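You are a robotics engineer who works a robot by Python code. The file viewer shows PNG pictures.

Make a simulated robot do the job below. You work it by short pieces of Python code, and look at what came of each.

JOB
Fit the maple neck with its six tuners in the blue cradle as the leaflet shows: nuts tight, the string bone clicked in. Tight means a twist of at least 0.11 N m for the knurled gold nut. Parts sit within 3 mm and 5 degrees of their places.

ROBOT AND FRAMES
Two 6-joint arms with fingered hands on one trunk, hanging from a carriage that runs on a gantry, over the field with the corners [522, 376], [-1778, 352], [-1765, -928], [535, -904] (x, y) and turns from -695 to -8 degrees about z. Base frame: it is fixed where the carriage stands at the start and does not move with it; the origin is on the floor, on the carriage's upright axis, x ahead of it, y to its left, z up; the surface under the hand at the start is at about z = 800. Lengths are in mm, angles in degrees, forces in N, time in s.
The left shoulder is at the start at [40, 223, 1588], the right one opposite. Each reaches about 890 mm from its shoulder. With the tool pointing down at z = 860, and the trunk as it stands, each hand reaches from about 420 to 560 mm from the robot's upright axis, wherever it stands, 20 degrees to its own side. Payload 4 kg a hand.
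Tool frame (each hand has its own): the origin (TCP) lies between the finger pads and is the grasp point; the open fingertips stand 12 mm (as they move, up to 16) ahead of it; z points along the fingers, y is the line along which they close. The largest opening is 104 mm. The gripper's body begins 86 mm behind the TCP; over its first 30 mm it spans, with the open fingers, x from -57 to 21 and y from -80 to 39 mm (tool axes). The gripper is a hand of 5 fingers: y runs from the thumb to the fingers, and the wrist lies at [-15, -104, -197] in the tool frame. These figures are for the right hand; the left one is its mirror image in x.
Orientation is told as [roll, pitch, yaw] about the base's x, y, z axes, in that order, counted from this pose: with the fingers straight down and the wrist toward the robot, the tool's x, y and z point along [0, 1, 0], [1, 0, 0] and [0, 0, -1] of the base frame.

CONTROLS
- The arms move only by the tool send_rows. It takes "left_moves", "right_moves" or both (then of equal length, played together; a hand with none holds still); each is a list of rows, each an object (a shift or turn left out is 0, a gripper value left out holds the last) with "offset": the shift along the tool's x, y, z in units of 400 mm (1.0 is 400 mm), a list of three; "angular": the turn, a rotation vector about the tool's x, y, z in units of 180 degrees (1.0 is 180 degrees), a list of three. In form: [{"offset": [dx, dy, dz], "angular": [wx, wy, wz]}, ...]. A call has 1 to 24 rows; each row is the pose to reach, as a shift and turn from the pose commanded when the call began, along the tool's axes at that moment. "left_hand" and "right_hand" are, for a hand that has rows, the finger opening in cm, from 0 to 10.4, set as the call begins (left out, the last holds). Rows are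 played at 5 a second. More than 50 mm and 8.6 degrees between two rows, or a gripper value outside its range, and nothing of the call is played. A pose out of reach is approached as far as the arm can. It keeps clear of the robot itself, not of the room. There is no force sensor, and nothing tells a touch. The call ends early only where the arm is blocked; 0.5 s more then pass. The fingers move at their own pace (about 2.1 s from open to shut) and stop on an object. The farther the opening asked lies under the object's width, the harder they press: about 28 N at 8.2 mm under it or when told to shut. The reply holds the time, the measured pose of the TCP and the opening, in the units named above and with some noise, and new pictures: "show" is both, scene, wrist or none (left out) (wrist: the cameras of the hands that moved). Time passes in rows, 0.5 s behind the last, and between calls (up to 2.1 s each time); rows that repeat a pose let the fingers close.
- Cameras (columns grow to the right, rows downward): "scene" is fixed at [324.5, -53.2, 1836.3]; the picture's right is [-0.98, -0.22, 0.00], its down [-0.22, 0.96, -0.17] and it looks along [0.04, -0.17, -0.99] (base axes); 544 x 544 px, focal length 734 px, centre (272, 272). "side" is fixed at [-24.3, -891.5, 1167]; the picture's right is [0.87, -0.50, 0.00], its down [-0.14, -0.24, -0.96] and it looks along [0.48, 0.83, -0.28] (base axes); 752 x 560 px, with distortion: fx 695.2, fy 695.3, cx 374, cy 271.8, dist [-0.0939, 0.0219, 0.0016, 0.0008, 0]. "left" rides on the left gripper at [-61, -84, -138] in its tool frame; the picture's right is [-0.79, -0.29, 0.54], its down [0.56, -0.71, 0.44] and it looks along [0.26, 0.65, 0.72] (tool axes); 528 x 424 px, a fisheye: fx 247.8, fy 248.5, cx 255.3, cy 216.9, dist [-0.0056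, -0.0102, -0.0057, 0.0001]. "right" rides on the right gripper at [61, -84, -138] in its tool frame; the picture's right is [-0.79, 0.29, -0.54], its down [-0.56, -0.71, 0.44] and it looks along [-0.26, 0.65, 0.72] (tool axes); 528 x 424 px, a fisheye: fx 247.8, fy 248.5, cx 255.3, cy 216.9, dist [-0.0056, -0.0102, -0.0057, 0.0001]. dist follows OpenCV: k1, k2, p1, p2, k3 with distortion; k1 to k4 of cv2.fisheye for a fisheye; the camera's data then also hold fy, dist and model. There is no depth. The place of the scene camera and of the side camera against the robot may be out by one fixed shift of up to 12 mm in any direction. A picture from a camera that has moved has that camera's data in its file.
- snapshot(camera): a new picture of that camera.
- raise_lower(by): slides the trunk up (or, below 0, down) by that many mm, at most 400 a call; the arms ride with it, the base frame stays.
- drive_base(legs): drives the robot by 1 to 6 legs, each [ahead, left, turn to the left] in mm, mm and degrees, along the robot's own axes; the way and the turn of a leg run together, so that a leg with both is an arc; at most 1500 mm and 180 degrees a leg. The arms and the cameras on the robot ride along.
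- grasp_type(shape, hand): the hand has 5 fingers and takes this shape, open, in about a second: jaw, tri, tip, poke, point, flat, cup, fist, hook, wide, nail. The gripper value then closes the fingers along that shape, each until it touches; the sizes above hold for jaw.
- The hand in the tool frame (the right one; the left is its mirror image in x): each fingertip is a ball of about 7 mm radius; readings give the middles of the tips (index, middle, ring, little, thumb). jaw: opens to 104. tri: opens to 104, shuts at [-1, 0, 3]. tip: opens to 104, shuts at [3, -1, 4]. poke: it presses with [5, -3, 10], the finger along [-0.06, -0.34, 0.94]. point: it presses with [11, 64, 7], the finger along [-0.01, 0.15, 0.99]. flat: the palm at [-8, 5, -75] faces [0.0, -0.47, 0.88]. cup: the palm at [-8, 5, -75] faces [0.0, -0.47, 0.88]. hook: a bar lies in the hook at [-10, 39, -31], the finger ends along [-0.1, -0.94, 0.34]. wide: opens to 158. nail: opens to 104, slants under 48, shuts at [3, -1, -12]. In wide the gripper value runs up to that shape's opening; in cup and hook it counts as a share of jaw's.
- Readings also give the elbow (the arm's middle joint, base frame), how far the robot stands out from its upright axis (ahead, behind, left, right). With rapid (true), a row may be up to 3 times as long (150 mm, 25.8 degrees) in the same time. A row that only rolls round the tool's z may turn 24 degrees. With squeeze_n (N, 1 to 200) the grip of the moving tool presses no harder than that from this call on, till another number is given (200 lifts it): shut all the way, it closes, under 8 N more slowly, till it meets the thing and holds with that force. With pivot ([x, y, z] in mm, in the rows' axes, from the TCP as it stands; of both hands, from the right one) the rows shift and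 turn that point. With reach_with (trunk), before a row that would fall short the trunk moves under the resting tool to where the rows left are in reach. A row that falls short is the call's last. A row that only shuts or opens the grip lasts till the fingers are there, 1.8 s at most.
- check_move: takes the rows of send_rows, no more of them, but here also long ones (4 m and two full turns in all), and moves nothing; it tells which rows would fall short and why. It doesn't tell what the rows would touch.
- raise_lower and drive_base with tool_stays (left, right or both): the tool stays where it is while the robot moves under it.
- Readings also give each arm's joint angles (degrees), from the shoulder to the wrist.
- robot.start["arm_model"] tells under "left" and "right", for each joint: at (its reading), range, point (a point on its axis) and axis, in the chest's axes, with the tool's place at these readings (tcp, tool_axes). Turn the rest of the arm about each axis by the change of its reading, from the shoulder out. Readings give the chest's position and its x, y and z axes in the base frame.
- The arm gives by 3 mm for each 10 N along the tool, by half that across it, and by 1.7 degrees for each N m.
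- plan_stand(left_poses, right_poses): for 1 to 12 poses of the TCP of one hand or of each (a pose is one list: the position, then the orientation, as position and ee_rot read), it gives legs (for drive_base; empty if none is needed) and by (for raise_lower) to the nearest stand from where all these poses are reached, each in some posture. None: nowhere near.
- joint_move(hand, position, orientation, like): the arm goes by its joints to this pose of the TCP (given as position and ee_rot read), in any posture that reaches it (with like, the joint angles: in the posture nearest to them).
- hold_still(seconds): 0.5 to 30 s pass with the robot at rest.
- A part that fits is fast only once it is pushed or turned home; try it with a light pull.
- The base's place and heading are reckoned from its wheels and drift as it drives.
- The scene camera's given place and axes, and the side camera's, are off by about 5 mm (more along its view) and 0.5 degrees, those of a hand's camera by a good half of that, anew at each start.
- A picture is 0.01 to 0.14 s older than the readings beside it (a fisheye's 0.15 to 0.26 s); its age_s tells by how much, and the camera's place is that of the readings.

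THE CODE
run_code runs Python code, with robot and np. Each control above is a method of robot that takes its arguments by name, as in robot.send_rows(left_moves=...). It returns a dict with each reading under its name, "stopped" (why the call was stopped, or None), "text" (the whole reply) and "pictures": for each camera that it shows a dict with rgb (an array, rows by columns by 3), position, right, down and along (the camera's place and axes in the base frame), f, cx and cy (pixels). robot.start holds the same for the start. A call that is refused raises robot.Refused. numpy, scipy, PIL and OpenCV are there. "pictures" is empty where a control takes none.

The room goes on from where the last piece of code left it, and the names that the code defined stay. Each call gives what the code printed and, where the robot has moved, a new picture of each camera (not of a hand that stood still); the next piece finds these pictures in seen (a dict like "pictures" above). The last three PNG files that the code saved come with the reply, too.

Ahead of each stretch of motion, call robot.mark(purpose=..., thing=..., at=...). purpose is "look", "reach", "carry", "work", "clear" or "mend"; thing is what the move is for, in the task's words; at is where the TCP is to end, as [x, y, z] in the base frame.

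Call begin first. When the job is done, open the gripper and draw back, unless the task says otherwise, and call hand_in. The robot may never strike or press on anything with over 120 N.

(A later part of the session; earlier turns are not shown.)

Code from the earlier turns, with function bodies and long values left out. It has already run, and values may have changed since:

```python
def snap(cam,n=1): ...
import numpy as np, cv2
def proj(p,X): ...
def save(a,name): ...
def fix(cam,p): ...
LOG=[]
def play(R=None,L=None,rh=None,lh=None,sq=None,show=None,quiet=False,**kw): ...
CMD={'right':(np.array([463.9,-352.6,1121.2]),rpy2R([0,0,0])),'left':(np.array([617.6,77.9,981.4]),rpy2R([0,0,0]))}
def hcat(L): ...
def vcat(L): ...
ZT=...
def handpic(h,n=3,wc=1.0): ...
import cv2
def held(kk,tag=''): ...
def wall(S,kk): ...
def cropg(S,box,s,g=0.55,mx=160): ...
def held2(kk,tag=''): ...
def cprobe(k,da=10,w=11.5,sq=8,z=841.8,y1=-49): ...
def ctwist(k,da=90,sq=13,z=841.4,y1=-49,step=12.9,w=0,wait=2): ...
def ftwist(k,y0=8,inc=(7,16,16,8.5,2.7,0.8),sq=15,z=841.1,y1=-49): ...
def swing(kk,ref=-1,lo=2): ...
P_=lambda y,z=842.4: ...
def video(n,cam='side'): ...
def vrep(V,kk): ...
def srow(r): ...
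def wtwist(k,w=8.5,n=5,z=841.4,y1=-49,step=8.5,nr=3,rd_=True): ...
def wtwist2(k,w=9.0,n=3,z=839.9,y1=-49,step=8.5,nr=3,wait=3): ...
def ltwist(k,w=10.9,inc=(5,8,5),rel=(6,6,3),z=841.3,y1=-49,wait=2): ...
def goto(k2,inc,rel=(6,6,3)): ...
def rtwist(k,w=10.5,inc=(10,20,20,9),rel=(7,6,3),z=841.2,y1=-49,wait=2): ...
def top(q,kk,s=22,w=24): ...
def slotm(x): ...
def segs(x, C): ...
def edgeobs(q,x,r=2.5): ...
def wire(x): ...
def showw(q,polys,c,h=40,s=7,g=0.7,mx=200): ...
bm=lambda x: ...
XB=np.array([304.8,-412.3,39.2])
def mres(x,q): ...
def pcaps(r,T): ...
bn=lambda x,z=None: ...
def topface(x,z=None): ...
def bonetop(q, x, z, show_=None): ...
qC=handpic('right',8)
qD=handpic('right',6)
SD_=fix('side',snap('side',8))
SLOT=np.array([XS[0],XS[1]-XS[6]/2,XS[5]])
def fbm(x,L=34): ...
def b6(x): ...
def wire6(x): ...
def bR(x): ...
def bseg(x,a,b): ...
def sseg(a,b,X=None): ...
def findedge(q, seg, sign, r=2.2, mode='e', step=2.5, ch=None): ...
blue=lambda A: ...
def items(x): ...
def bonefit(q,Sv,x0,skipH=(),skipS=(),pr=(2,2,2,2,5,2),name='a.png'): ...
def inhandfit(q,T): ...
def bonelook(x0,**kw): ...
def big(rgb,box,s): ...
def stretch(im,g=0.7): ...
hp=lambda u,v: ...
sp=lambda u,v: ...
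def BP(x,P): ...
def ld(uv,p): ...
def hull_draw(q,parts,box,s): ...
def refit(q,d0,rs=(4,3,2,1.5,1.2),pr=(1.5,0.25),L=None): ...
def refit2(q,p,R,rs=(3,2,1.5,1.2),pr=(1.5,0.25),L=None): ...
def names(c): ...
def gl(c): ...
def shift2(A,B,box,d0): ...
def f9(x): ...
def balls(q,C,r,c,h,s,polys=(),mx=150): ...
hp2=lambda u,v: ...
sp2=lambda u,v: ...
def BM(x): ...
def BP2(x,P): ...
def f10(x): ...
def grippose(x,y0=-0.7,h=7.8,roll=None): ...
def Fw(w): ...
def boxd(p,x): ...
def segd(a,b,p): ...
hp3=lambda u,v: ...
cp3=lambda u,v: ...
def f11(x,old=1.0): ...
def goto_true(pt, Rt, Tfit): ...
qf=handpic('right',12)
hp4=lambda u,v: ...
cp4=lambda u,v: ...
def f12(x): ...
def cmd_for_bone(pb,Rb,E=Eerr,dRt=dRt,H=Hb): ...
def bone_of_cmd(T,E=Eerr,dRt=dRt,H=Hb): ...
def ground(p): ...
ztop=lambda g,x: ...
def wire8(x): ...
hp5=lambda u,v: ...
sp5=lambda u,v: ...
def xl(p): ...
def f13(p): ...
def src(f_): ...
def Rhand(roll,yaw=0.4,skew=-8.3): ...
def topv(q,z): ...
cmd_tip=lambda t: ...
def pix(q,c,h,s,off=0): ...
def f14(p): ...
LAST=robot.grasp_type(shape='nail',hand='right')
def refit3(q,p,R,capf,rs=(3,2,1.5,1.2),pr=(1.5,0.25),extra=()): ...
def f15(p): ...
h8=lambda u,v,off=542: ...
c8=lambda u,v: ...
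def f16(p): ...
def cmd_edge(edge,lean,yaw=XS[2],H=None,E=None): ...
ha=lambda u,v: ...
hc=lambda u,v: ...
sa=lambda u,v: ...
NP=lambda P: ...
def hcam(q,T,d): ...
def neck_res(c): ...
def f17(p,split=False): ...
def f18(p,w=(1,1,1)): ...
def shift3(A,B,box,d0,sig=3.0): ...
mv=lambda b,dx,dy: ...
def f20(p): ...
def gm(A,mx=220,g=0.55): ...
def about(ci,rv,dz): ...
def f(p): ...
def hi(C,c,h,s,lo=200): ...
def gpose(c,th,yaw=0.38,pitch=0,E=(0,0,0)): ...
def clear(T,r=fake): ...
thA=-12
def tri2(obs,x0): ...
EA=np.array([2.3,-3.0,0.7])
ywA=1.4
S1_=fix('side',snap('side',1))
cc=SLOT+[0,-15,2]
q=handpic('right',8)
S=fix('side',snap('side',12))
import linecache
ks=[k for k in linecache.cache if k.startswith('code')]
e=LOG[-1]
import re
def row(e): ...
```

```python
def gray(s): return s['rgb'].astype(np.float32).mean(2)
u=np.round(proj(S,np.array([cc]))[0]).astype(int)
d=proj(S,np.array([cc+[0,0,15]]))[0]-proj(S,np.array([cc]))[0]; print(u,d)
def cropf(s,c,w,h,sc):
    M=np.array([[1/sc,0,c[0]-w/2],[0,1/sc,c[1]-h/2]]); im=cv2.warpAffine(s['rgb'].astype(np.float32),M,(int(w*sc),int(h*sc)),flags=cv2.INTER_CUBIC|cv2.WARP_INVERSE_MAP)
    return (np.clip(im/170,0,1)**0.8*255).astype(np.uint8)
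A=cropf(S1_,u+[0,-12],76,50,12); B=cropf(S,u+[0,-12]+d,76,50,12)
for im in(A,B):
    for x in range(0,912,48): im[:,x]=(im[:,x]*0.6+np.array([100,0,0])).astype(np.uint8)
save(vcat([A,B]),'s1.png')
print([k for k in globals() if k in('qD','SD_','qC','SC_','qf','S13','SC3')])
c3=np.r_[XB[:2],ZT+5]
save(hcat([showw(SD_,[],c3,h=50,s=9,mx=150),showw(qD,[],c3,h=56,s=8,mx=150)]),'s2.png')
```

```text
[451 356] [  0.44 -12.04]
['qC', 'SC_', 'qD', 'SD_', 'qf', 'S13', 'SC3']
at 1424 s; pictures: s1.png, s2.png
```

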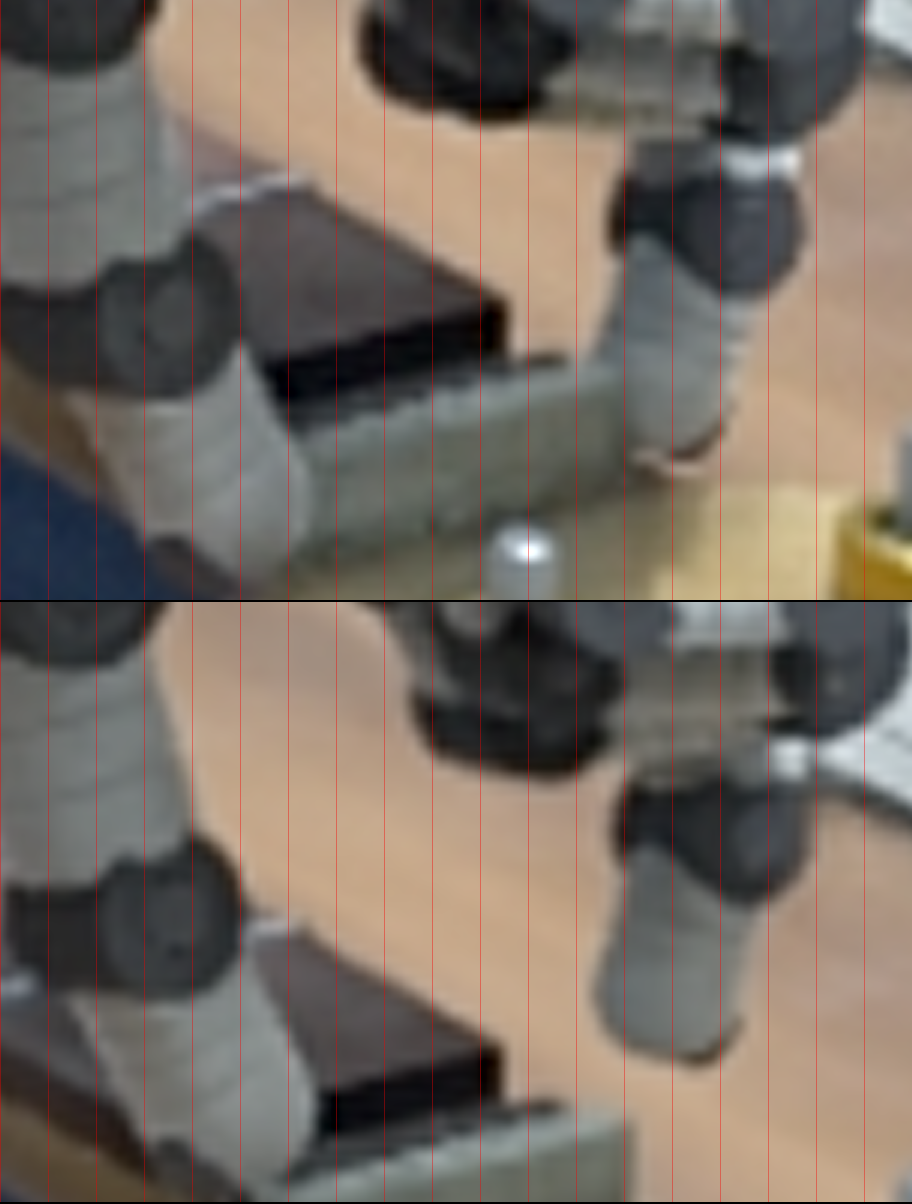

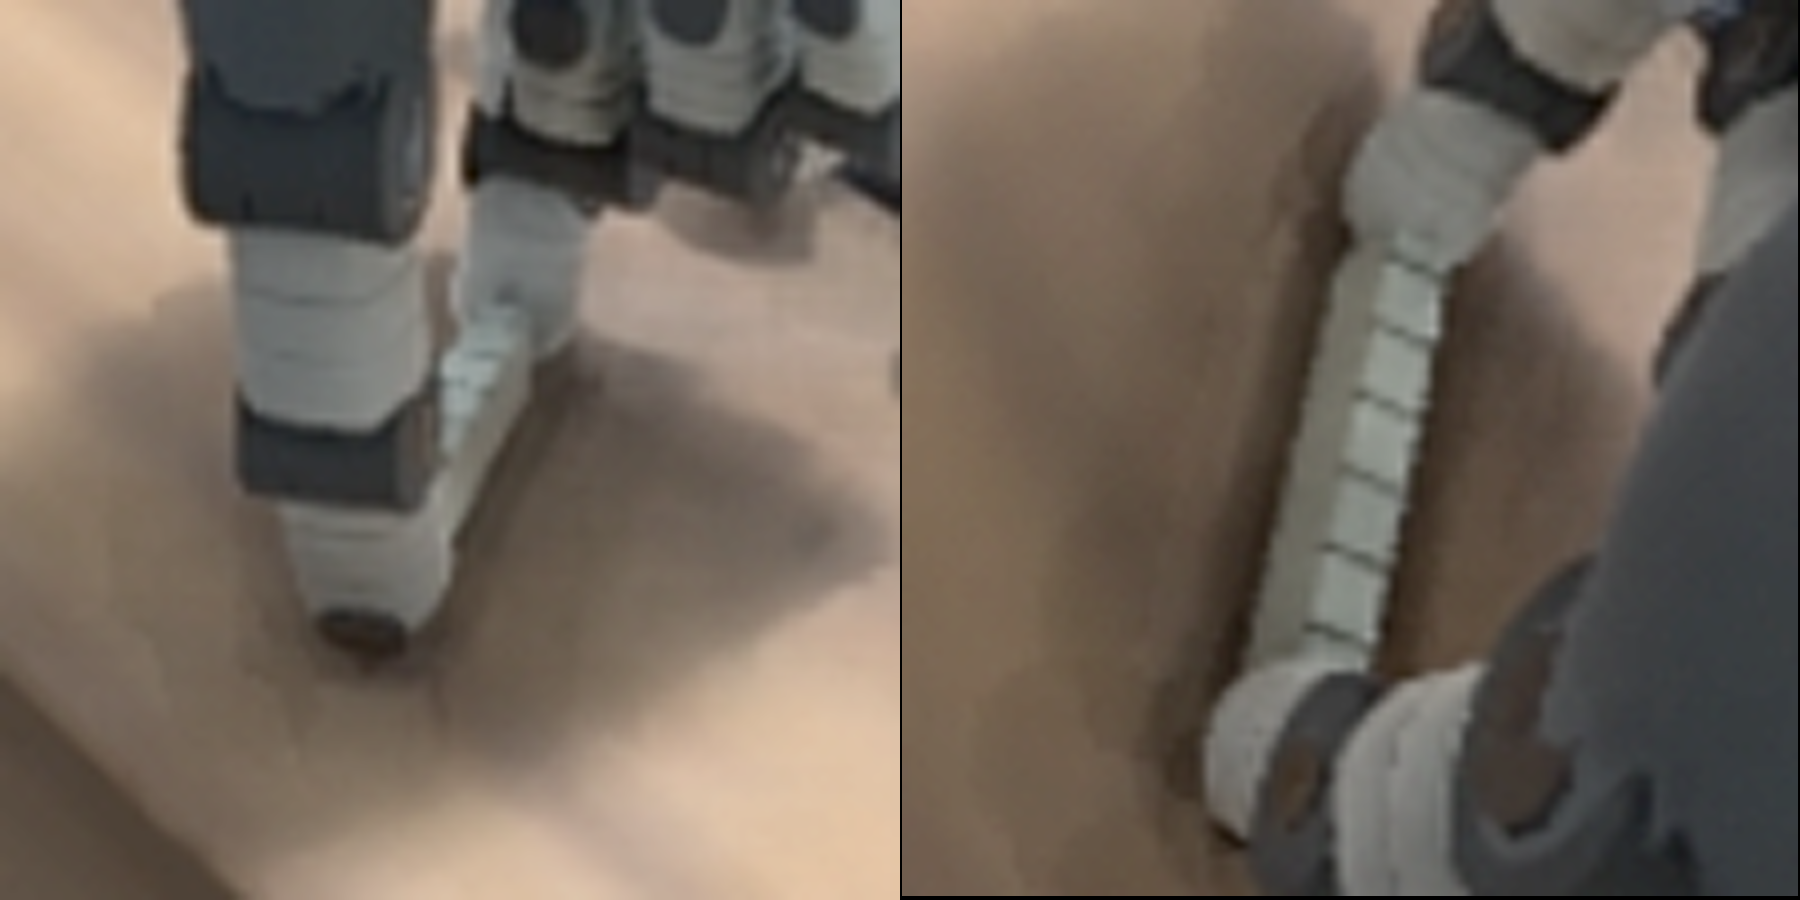

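```python
box=(222,205,302,335)
ims=[]
for qq in (qD,q,qf,qC):
    im=cropg({'rgb':qq['raw']['rgb']},box,6,0.7,150).copy()
    for y in range(0,im.shape[0],30): im[y,:]=(im[y,:]*0.6+np.array([100,0,0])).astype(np.uint8)
    ims.append(im)
save(hcat(ims),'s1.png')
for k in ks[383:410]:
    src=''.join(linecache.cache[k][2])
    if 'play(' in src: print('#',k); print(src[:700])
```

```text
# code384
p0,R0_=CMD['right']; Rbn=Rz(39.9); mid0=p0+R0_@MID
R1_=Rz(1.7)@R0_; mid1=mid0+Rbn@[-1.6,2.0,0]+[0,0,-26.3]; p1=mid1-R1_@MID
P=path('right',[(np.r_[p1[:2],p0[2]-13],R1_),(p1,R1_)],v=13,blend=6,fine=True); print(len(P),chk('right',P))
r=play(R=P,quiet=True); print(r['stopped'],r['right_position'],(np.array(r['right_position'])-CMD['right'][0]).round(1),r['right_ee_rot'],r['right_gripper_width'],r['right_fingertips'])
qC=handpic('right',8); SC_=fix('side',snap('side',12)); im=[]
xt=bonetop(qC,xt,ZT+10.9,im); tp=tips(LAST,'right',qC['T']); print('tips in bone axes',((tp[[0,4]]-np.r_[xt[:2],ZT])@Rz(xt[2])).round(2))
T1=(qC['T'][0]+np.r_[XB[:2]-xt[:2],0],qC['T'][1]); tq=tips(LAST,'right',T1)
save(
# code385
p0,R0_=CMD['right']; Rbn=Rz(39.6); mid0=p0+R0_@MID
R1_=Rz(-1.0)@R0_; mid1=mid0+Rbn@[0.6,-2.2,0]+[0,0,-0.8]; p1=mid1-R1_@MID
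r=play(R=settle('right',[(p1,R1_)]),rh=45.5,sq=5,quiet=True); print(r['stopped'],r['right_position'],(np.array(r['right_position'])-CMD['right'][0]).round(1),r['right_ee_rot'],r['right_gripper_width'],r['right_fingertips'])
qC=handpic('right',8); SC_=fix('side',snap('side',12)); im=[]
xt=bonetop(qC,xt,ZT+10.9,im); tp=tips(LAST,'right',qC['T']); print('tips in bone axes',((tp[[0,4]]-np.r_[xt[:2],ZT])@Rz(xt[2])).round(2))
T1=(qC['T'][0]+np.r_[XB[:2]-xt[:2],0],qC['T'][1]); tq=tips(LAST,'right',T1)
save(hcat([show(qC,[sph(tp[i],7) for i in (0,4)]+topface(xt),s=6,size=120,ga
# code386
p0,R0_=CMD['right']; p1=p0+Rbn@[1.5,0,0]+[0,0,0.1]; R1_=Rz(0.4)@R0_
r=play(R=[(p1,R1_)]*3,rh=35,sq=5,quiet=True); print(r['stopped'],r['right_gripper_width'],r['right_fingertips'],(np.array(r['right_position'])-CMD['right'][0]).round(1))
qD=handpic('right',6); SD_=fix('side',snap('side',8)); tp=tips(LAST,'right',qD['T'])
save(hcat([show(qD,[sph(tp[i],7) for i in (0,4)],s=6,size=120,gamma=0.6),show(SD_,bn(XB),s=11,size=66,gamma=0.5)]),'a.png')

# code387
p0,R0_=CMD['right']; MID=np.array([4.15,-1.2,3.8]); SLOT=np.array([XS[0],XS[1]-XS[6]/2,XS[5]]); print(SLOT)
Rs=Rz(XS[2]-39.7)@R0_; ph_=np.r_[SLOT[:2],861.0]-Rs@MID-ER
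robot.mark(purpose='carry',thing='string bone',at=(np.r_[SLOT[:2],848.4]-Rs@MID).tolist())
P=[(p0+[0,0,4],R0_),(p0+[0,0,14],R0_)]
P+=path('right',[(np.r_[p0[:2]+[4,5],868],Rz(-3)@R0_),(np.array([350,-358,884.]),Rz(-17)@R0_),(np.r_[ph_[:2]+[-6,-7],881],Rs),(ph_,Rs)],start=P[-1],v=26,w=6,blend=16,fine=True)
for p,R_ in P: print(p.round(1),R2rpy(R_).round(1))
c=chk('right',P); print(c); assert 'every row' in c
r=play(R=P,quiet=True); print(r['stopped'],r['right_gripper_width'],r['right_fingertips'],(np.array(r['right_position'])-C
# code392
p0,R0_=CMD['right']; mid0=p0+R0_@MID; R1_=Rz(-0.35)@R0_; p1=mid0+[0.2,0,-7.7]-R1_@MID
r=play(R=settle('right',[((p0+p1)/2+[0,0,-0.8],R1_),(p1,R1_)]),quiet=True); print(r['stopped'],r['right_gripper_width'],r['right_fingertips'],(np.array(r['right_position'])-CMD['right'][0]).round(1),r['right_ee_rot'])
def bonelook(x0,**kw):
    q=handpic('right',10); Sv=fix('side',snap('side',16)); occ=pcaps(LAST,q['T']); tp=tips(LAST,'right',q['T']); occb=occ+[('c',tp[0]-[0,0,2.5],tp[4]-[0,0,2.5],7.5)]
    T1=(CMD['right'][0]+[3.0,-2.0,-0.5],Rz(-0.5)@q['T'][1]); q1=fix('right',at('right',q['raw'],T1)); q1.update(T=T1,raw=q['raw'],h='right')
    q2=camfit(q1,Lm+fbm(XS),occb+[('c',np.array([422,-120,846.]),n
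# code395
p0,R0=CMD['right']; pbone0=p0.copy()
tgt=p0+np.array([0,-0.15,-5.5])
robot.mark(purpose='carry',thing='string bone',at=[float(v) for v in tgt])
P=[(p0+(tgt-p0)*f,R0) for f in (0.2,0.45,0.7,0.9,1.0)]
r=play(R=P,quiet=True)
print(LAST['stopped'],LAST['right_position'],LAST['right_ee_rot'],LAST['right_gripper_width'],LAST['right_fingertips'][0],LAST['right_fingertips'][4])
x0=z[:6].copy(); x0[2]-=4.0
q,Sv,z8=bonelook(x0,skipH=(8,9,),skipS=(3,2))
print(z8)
at 1424 s; pictures: s1.png
```

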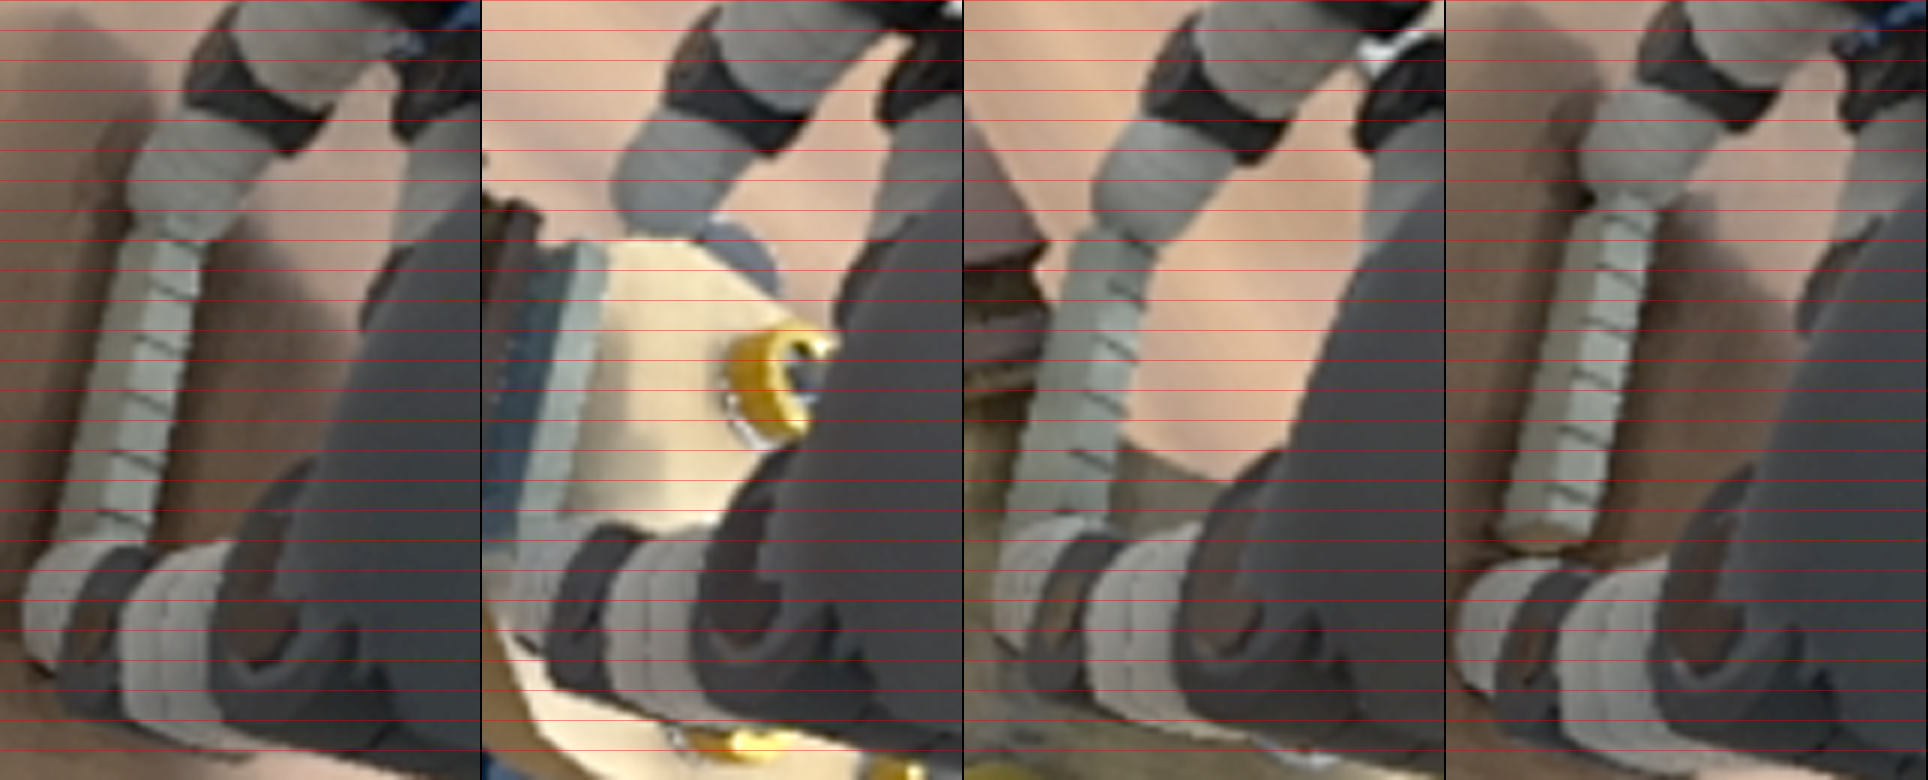

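```python
prev=None
for i,e in enumerate(LOG[:330]):
    try: r_=row(e)
    except Exception as ex: continue
    if r_[1] in('nail','tip'):
        print(i,r_[0],r_[1],r_[3],r_[5],r_[6],r_[7][1:],r_[8][1:])
```

```text
5.1, -12.4]
95 187.0 nail [445.9, -376.7, 850.5] [0.1, 0.1, -61.9] 9.5 [9.9, -11.7] [-15.0, -12.9]
96 188.3 nail [446.4, -379.1, 834.4] [0.0, 0.0, -61.9] 9.5 [9.9, -11.7] [-15.0, -12.9]
97 189.3 nail [445.2, -378.7, 829.9] [0.1, 0.1, -61.9] 9.5 [9.9, -11.7] [-14.3, -13.2]
98 191.7 nail [445.2, -378.7, 859.9] [0.0, 0.0, -61.9] 23.4 [18.5, -11.4] [-20.2, -12.5]
99 194.8 nail [359.9, -78.9, 815.8] [-0.1, -0.1, -103.1] 23.4 [18.5, -11.4] [-20.2, -12.5]
100 195.6 nail [360.5, -78.4, 803.8] [-0.1, -0.1, -103.1] 23.8 [18.3, -11.5] [-20.2, -12.4]
101 196.9 nail [360.5, -78.4, 803.8] [-0.1, -0.1, -103.1] 11.5 [9.2, -12.1] [-15.4, -13.2]
102 200.2 nail [445.3, -336.5, 850.3] [0.0, 0.0, -62.2] 10.7 [9.2, -12.1] [-15.4, -13.2]
103 201.5 nail [443.8, -335.8, 835.4] [0.0, -0.1, -62.2] 10.7 [9.2, -12.1] [-15.4, -13.2]
104 202.4 nail [445.1, -337.2, 831.2] [0.0, -0.1, -62.2] 10.7 [9.2, -12.1] [-15.4, -13.2]
105 202.9 nail [445.1, -337.2, 830.0] [0.0, -0.1, -62.2] 10.7 [9.2, -12.1] [-15.4, -13.2]
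106 205.6 nail [445.1, -337.2, 860.0] [0.0, -0.1, -62.2] 23.3 [17.7, -12.5] [-20.4, -13.0]
107 208.2 nail [360.5, -114.9, 815.8] [0.1, -0.1, -102.8] 23.3 [17.7, -12.5] [-20.4, -13.0]
108 209.3 nail [359.4, -115.1, 803.0] [0.2, -0.2, -102.8] 24.1 [17.7, -12.5] [-20.4, -13.0]
109 210.6 nail [359.4, -115.1, 803.0] [0.1, -0.1, -102.8] 13.3 [10.6, -12.3] [-15.9, -13.6]
110 214.1 nail [397.0, -421.2, 850.6] [0.0, 0.0, -62.1] 0.0 [3.0, -12.2] [-7.1, -12.3]
111 217.6 nail [393.8, -318.0, 835.6] [0.3, 0.0, -158.1] 21.3 [17.4, -11.7] [-19.0, -12.6]
112 218.7 nail [395.4, -317.8, 825.4] [0.4, -0.1, -158.1] 23.9 [17.4, -11.7] [-20.7, -13.1]
113 220.0 nail [395.4, -317.8, 825.4] [0.4, -0.1, -158.1] 12.6 [12.1, -12.0] [-15.4, -12.8]
114 221.6 nail [396.9, -331.1, 851.3] [0.2, 0.0, -158.1] 11.3 [11.0, -10.6] [-15.4, -12.8]
115 222.8 nail [396.6, -331.2, 832.8] [0.2, 0.0, -158.1] 11.3 [11.0, -10.6] [-15.4, -12.8]
116 223.7 nail [396.6, -332.0, 829.8] [0.2, 0.0, -158.1] 11.3 [11.0, -10.6] [-15.4, -12.8]
117 226.1 nail [396.6, -332.0, 859.8] [0.4, 0.1, -158.0] 23.1 [17.9, -11.0] [-19.1, -13.8]
118 228.6 nail [360.1, -151.0, 815.8] [0.1, -0.3, -103.1] 23.1 [17.9, -11.0] [-19.1, -13.8]
119 229.7 nail [361.0, -151.3, 802.2] [0.3, -0.4, -103.2] 24.3 [17.9, -12.2] [-19.1, -13.8]
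120 231.0 nail [361.0, -151.3, 802.2] [0.2, -0.2, -103.1] 12.3 [12.0, -11.7] [-15.5, -14.7]
121 233.9 nail [397.8, -419.7, 850.3] [0.1, 0.1, -62.0] 10.4 [9.8, -11.8] [-15.7, -13.0]
122 235.2 nail [398.1, -420.4, 833.8] [0.0, 0.0, -62.1] 9.7 [10.0, -11.0] [-14.7, -12.4]
123 236.0 nail [397.3, -420.3, 830.2] [0.0, 0.0, -62.1] 9.7 [10.0, -11.0] [-14.7, -12.4]
124 238.4 nail [397.3, -420.3, 860.2] [0.0, 0.0, -62.1] 24.9 [18.9, -11.8] [-20.6, -12.3]
125 240.7 nail [361.0, -187.0, 815.8] [0.0, -0.1, -103.1] 24.9 [18.9, -11.8] [-20.6, -12.3]
126 241.9 nail [362.8, -184.8, 802.2] [0.1, -0.1, -103.1] 25.4 [17.3, -11.9] [-20.6, -12.3]
127 243.2 nail [362.8, -184.8, 802.2] [0.1, -0.1, -103.1] 13.0 [10.5, -11.7] [-16.0, -14.3]
128 246.3 nail [398.3, -377.3, 850.5] [0.1, -0.1, -62.2] 0.0 [4.7, -11.5] [-6.7, -12.3]
129 248.8 nail [402.7, -353.0, 835.1] [0.0, -0.5, -20.0] 21.0 [17.8, -11.6] [-19.7, -13.4]
130 250.0 nail [400.0, -353.2, 825.3] [0.0, -0.5, -20.0] 21.8 [18.0, -12.2] [-20.4, -13.3]
131 251.3 nail [400.0, -353.2, 825.3] [0.0, -0.5, -20.0] 10.8 [10.4, -11.2] [-15.0, -13.2]
132 253.2 nail [400.4, -378.9, 850.0] [0.0, -0.5, -20.0] 9.4 [10.4, -11.2] [-15.0, -12.6]
133 254.3 nail [399.8, -379.5, 833.8] [0.0, -0.5, -20.0] 9.4 [10.4, -11.2] [-15.0, -12.6]
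134 255.4 nail [399.8, -379.7, 829.6] [0.0, -0.5, -20.0] 9.4 [10.4, -11.2] [-15.0, -12.6]
135 257.9 nail [399.8, -379.7, 859.6] [-0.1, -0.5, -20.0] 24.1 [17.7, -11.6] [-20.3, -12.6]
136 261.1 nail [316.9, 143.3, 850.0] [-0.2, -2.9, 65.0] 24.5 [19.5, -12.2] [-20.3, -12.6]
142 273.8 nail [319.1, 142.3, 807.4] [0.0, 0.0, 64.9] 26.5 [18.7, -11.7] [-22.2, -12.4]
143 274.8 nail [318.6, 144.0, 793.3] [0.0, 0.0, 64.9] 25.9 [18.8, -12.1] [-21.4, -13.3]
144 276.1 nail [318.6, 144.0, 793.3] [0.0, 0.0, 64.9] 12.6 [11.2, -12.0] [-16.1, -13.9]
145 277.2 nail [318.6, 144.0, 809.3] [0.0, 0.0, 64.9] 11.1 [11.2, -12.0] [-15.6, -12.5]
146 281.0 nail [401.4, -333.5, 850.6] [0.1, -0.1, 34.9] 11.1 [11.2, -12.0] [-15.6, -12.5]
147 282.2 nail [399.6, -334.2, 834.4] [0.0, -0.1, 34.9] 11.2 [10.1, -11.8] [-16.0, -12.4]
148 284.8 nail [399.6, -334.2, 862.4] [0.0, 0.0, 34.9] 26.9 [18.6, -11.8] [-21.0, -13.2]
149 287.8 nail [343.8, 50.6, 807.4] [-0.3, 0.2, 41.8] 26.9 [18.6, -11.8] [-21.0, -13.2]
150 289.0 nail [344.2, 51.6, 793.3] [-0.4, 0.0, 41.7] 27.0 [18.6, -11.8] [-21.0, -13.2]
151 290.3 nail [344.2, 51.6, 793.3] [-0.4, 0.1, 41.7] 13.1 [11.3, -12.4] [-16.3, -13.5]
152 291.4 nail [344.2, 51.6, 809.3] [-0.3, 0.2, 41.8] 11.4 [10.4, -12.3] [-15.3, -13.1]
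153 292.3 nail [337.0, -25.0, 811.0] [0.2, 0.0, 38.0] 11.4 [10.4, -12.3] [-15.3, -13.1]
154 295.5 nail [400.9, -374.8, 850.4] [0.0, 0.3, 22.2] 10.7 [10.4, -12.6] [-15.5, -12.3]
155 296.7 nail [399.3, -374.9, 834.5] [0.0, 0.3, 22.2] 10.7 [10.4, -12.6] [-15.5, -12.3]
156 297.8 nail [399.9, -374.0, 831.3] [-0.1, 0.3, 22.3] 11.3 [10.4, -12.6] [-15.9, -13.3]
157 300.3 nail [399.9, -374.0, 859.3] [-0.1, 0.0, 22.0] 26.9 [19.0, -12.2] [-21.4, -12.6]
158 303.7 nail [288.0, 36.8, 803.4] [-0.3, -0.1, 7.8] 26.9 [19.0, -12.2] [-21.4, -12.6]
159 304.6 nail [288.5, 35.8, 793.3] [-0.2, -0.2, 7.9] 27.2 [19.0, -12.2] [-21.4, -12.6]
160 305.9 nail [288.5, 35.8, 793.3] [-0.3, -0.2, 7.7] 13.4 [11.2, -12.9] [-15.5, -14.1]
161 309.9 nail [398.2, -421.4, 850.2] [0.1, -0.2, -18.1] 12.2 [11.0, -12.0] [-14.5, -13.1]
162 311.2 nail [399.6, -421.1, 833.3] [0.0, -0.2, -18.1] 11.8 [11.0, -12.0] [-14.5, -13.1]
163 311.4 nail [399.6, -420.9, 832.7] [0.0, -0.2, -18.1] 11.7 [11.0, -12.0] [-14.5, -13.1]
164 314.0 nail [399.6, -420.9, 860.7] [0.0, -0.2, -18.1] 26.3 [18.6, -12.4] [-21.7, -13.5]
165 317.0 nail [305.6, -28.6, 803.4] [-0.2, -0.2, 13.7] 26.3 [18.6, -12.4] [-21.7, -13.5]
166 317.8 nail [305.9, -28.3, 792.5] [-0.2, -0.1, 13.7] 26.3 [18.6, -12.4] [-21.7, -13.5]
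167 319.9 nail [305.9, -28.3, 792.5] [-0.2, -0.1, 13.7] 11.8 [10.0, -11.7] [-15.9, -14.7]
168 321.4 nail [321.9, -34.3, 816.5] [-0.2, 0.0, 15.8] 11.8 [10.0, -11.7] [-15.9, -14.7]
169 327.2 nail [449.1, -417.4, 850.0] [-0.1, 0.0, 37.7] 10.6 [10.0, -11.7] [-16.5, -12.7]
170 328.2 nail [450.6, -415.9, 835.2] [-0.1, 0.0, 37.8] 10.7 [10.0, -11.7] [-16.5, -12.7]
171 328.6 nail [450.8, -416.1, 833.8] [-0.2, 0.0, 37.8] 10.6 [10.0, -11.7] [-16.5, -12.7]
172 331.0 nail [450.8, -416.1, 861.8] [-0.1, 0.1, 37.7] 26.7 [19.2, -11.7] [-21.0, -13.1]
173 334.1 nail [470.4, -201.3, 830.3] [13.8, 1.0, 94.4] 99.8 [57.5, 2.8] [-59.6, 0.9]
174 336.5 nail [495.7, -201.1, 814.7] [4.1, 0.1, 89.5] 99.8 [57.5, 2.8] [-59.6, 0.9]
175 339.4 nail [471.1, -140.9, 803.1] [0.3, 0.1, 73.3] 30.4 [18.7, -11.9] [-25.6, -12.8]
176 340.4 nail [471.6, -142.2, 795.3] [0.3, 0.0, 73.3] 26.5 [18.7, -11.9] [-20.7, -12.8]
177 342.3 nail [471.6, -142.2, 795.3] [0.3, 0.1, 73.3] 10.8 [9.6, -12.6] [-15.8, -14.1]
178 345.6 nail [448.2, -372.2, 850.8] [-0.1, 0.2, 37.7] 10.2 [10.3, -10.9] [-15.8, -14.1]
179 346.8 nail [447.7, -372.4, 834.3] [-0.1, 0.2, 37.8] 10.2 [10.3, -10.9] [-16.3, -11.9]
180 347.8 nail [448.3, -371.5, 833.3] [-0.1, 0.3, 37.8] 10.7 [10.0, -11.8] [-16.3, -11.9]
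181 351.0 nail [448.3, -371.5, 861.3] [-0.1, 0.2, 37.8] 26.5 [19.2, -10.7] [-21.2, -12.1]
182 353.6 nail [455.8, -107.6, 805.2] [10.8, 2.5, 84.4] 26.5 [19.2, -10.7] [-21.2, -12.1]
183 354.5 nail [453.4, -107.6, 793.0] [10.9, 2.1, 84.4] 27.4 [17.2, -12.0] [-21.2, -12.1]
184 355.8 nail [453.4, -107.6, 793.0] [10.8, 2.2, 84.4] 13.7 [11.1, -13.3] [-15.2, -14.6]
185 358.9 nail [446.5, -331.1, 849.5] [9.8, 2.0, 40.3] 11.2 [10.5, -11.7] [-15.3, -12.7]
186 360.1 nail [447.8, -331.7, 833.7] [9.8, 2.0, 40.3] 11.2 [10.5, -11.7] [-16.0, -13.3]
187 361.2 nail [448.0, -331.5, 831.6] [9.8, 2.0, 40.3] 11.3 [10.9, -11.7] [-15.3, -13.1]
188 364.1 nail [441.9, -330.6, 871.1] [-0.3, 0.0, 51.9] 26.9 [19.3, -12.4] [-21.2, -13.3]
at 1424 s; pictures: none, as the robot has not moved
```

```python
cA=SLOT+[-0.4,-15.2,0.6]
TA=gpose(cA,thA,yaw=ywA,pitch=0.7,E=EA); print(TA[0]-CMD['right'][0])
robot.mark(purpose='mend',thing='string bone',at=[float(v) for v in TA[0]])
p_,R_=CMD['right']
P=[(p_+(TA[0]-p_)*f,TA[1]) for f in(0.05,0.15,0.35,0.6,0.85,0.98,1.0)]
play(R=P,rh=47,quiet=True); print(LAST['right_position']-TA[0],LAST['right_gripper_width'],LAST['right_fingertips'][0],LAST['right_fingertips'][4])
S0_=fix('side',snap('side',3)); q0_=handpic('right',3)
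play(R=[TA],rh=31,sq=5,quiet=True); print(LAST['right_position']-TA[0],LAST['right_gripper_width'],LAST['right_fingertips'][0],LAST['right_fingertips'][4])
S1_=fix('side',snap('side',3)); q1_=handpic('right',3)
ims=[]
for qq in (qD,q0_,q1_):
    im=cropg({'rgb':qq['raw']['rgb']},box,7,0.7,150).copy()
    for y in range(0,im.shape[0],35): im[y,:]=(im[y,:]*0.6+np.array([100,0,0])).astype(np.uint8)
    ims.append(im)
save(hcat(ims),'s1.png')
save(vcat([showw(s_,[],cc,h=36,s=13,mx=180)[200:700] for s_ in(S0_,S1_)]),'s2.png')
```

```text
[ -0.65   0.1  -15.8 ]
[ 1.6  -2.97  0.85] 46.1 [8.1, 29.6, 4.7] [0.5, -32.1, 2.7]
[ 0.7  -3.07  1.75] 38.6 [6.9, 21.2, 2.9] [0.3, -27.5, 1.8]
at 1427 s; pictures: scene, right, side, s1.png, s2.png
```

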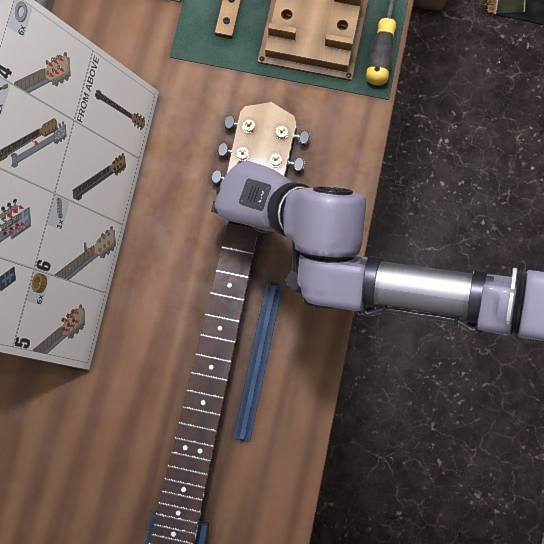

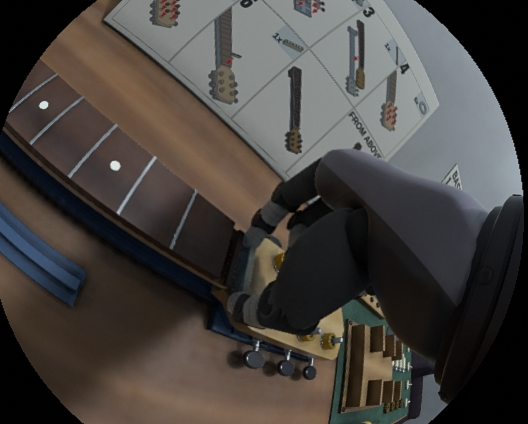

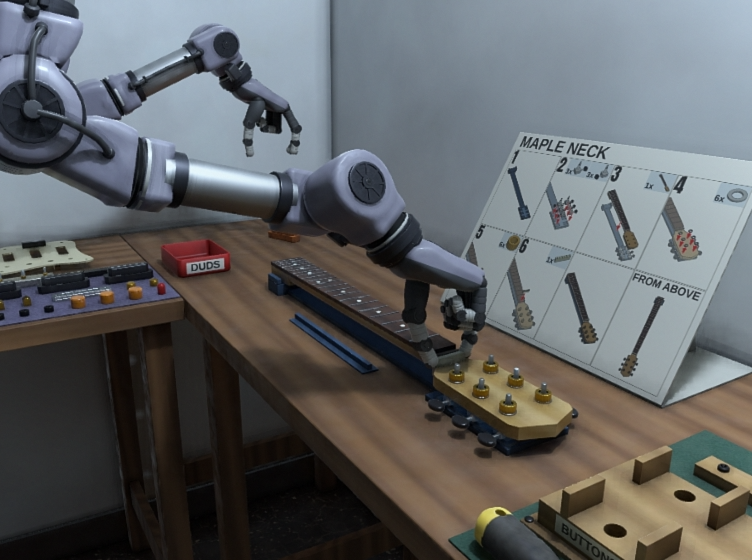

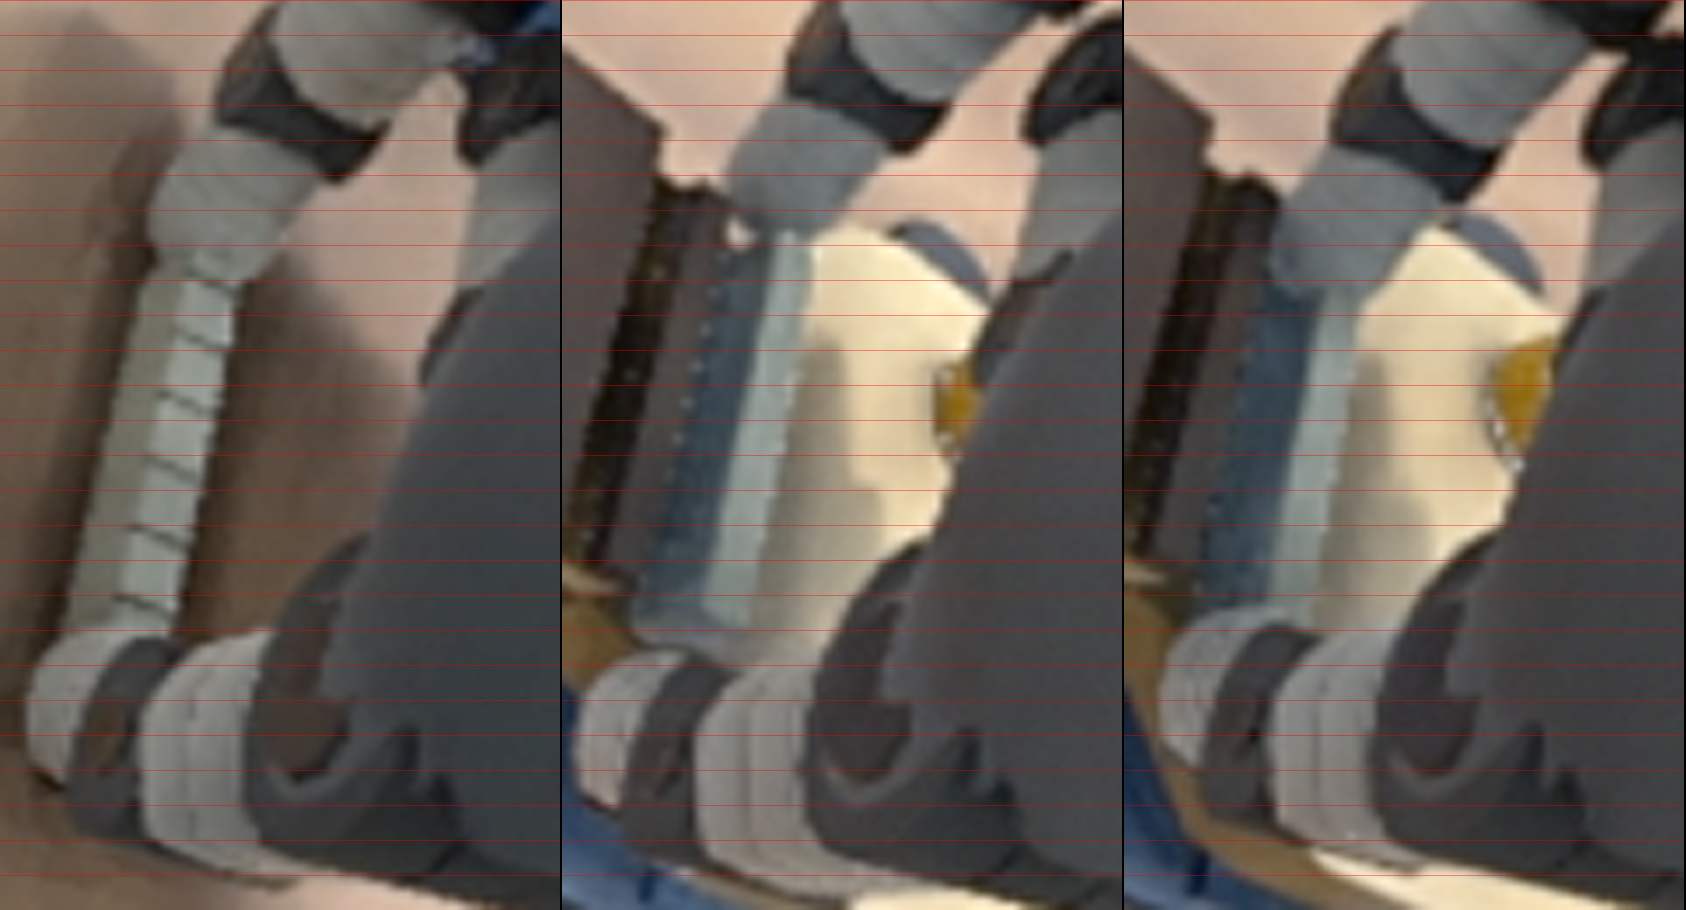

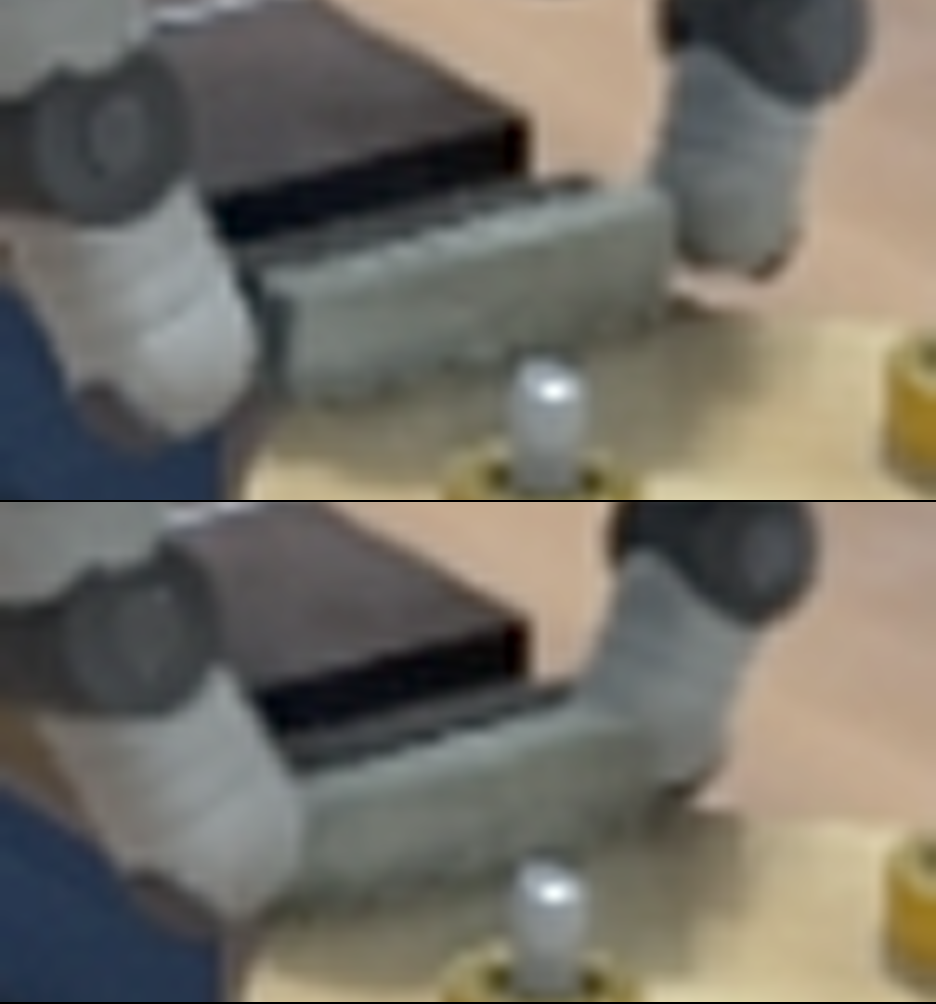

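```python
for i in range(3):
    r_=robot.snapshot(camera='side'); print({k:r_[k] for k in r_ if k in('clock','right_position','right_gripper_width','right_fingertips')})
S2_=fix('side',snap('side',16)); q2_=handpic('right',12)
save(vcat([showw(s_,[],cc,h=36,s=18,mx=150)[300:950] for s_ in(S0_,S2_)]),'s2.png')
save(hcat([cropg({'rgb':qq['raw']['rgb']},(215,215,280,325),12,0.7,130) for qq in(q0_,q2_)]),'s1.png')
```

```text
{}
{}
{}
at 1432 s; pictures: s2.png, s1.png
```

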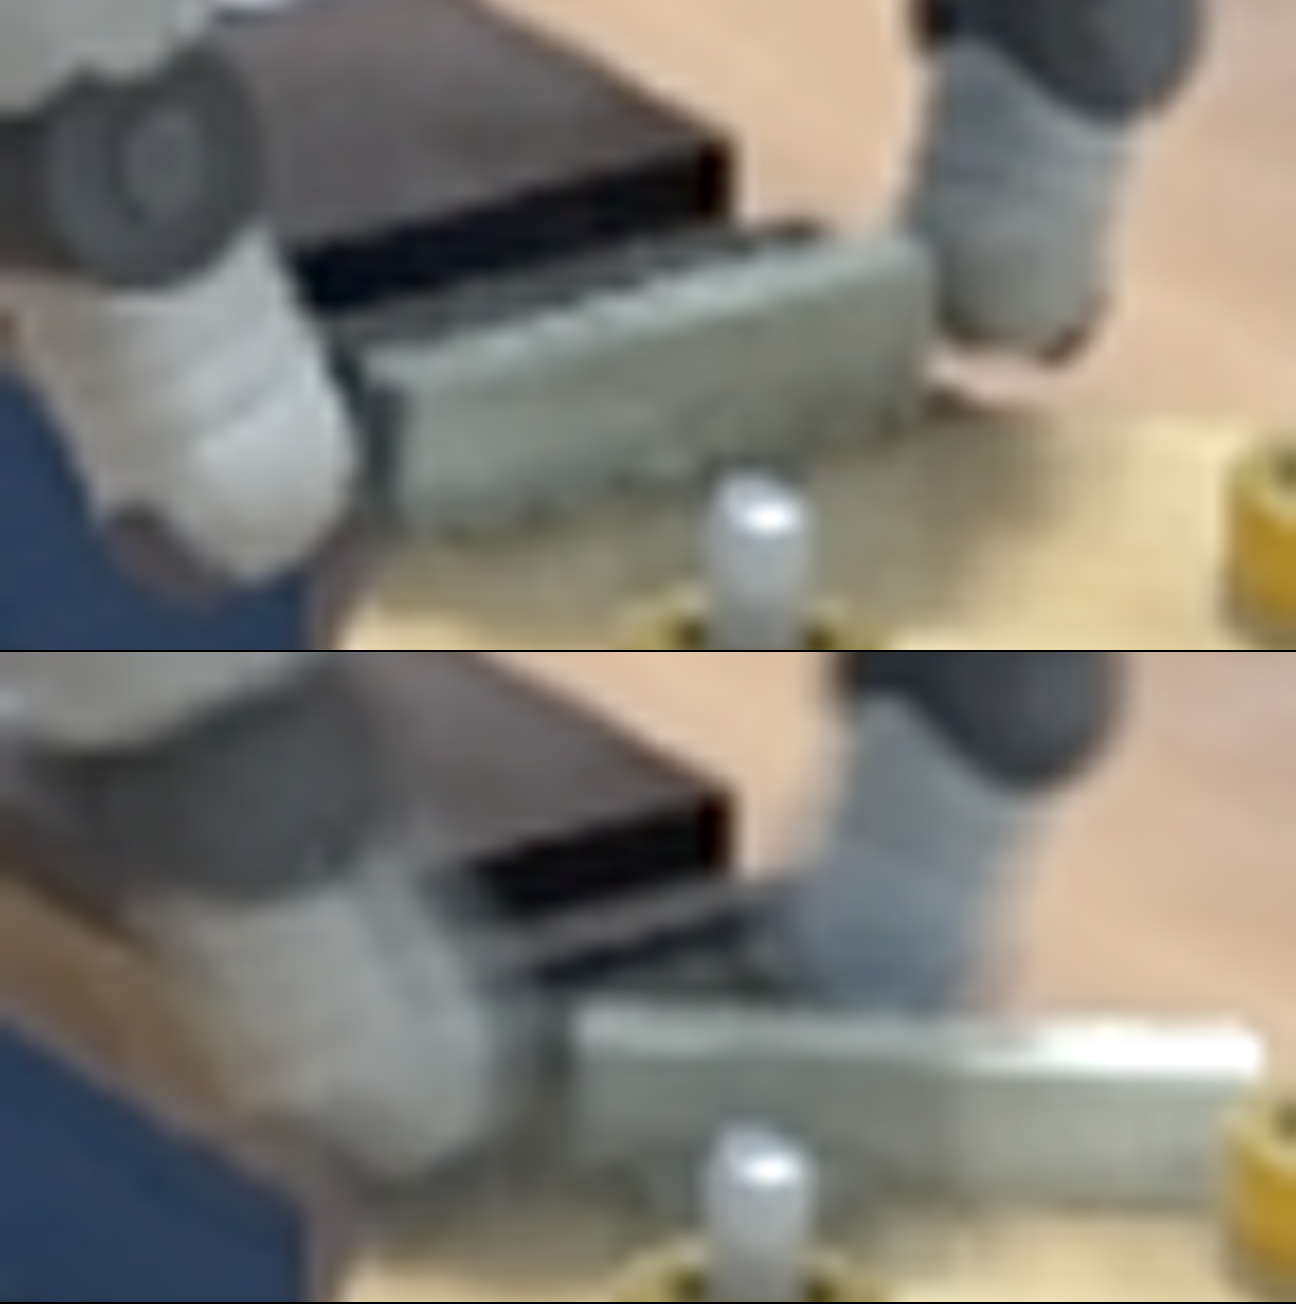

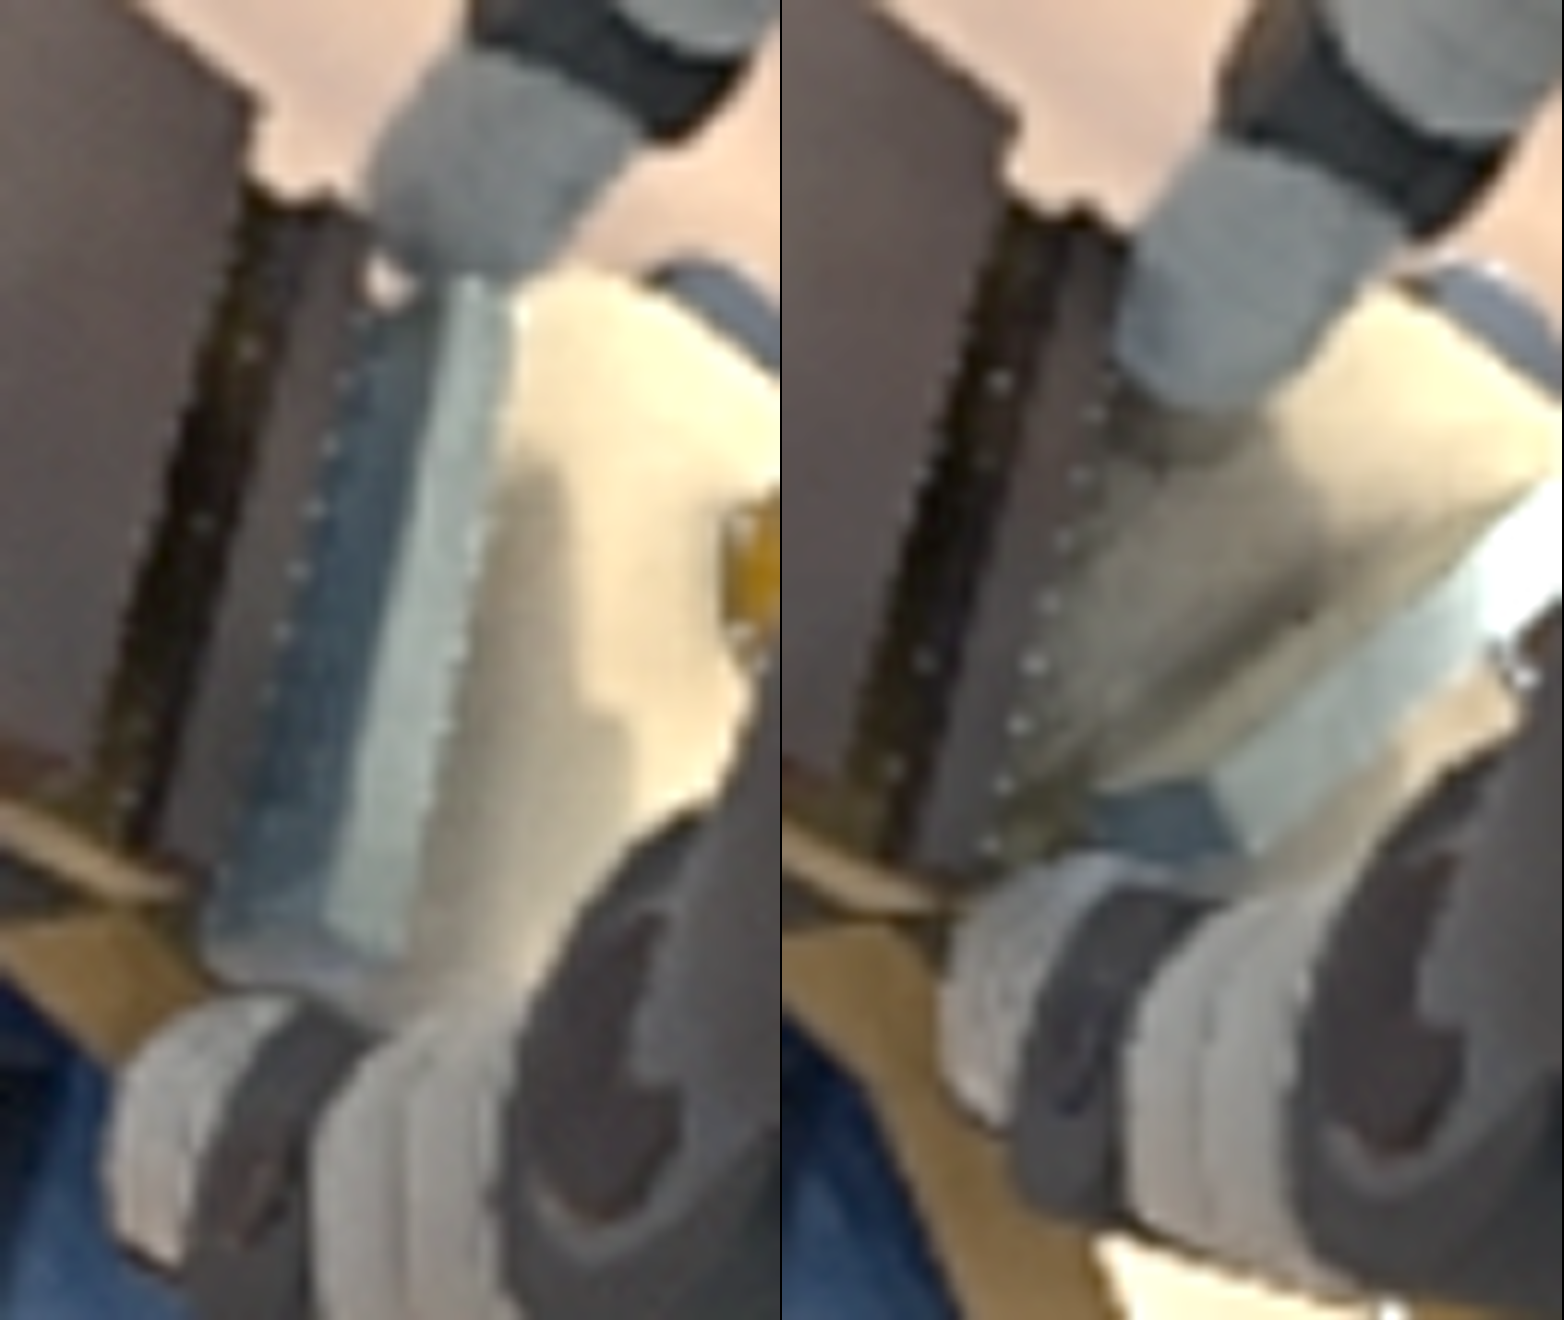

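```python
S=fix('side',snap('side',12)); q=handpic('right',8); C=fix('scene',snap('scene',6))
cc=SLOT+[0,-25,0]
save(hcat([showw(S,[],cc,h=45,s=10,mx=200),showw(q,[],cc,h=62,s=7,mx=200)]),'s1.png')
```

```text
at 1437 s; pictures: s1.png
```

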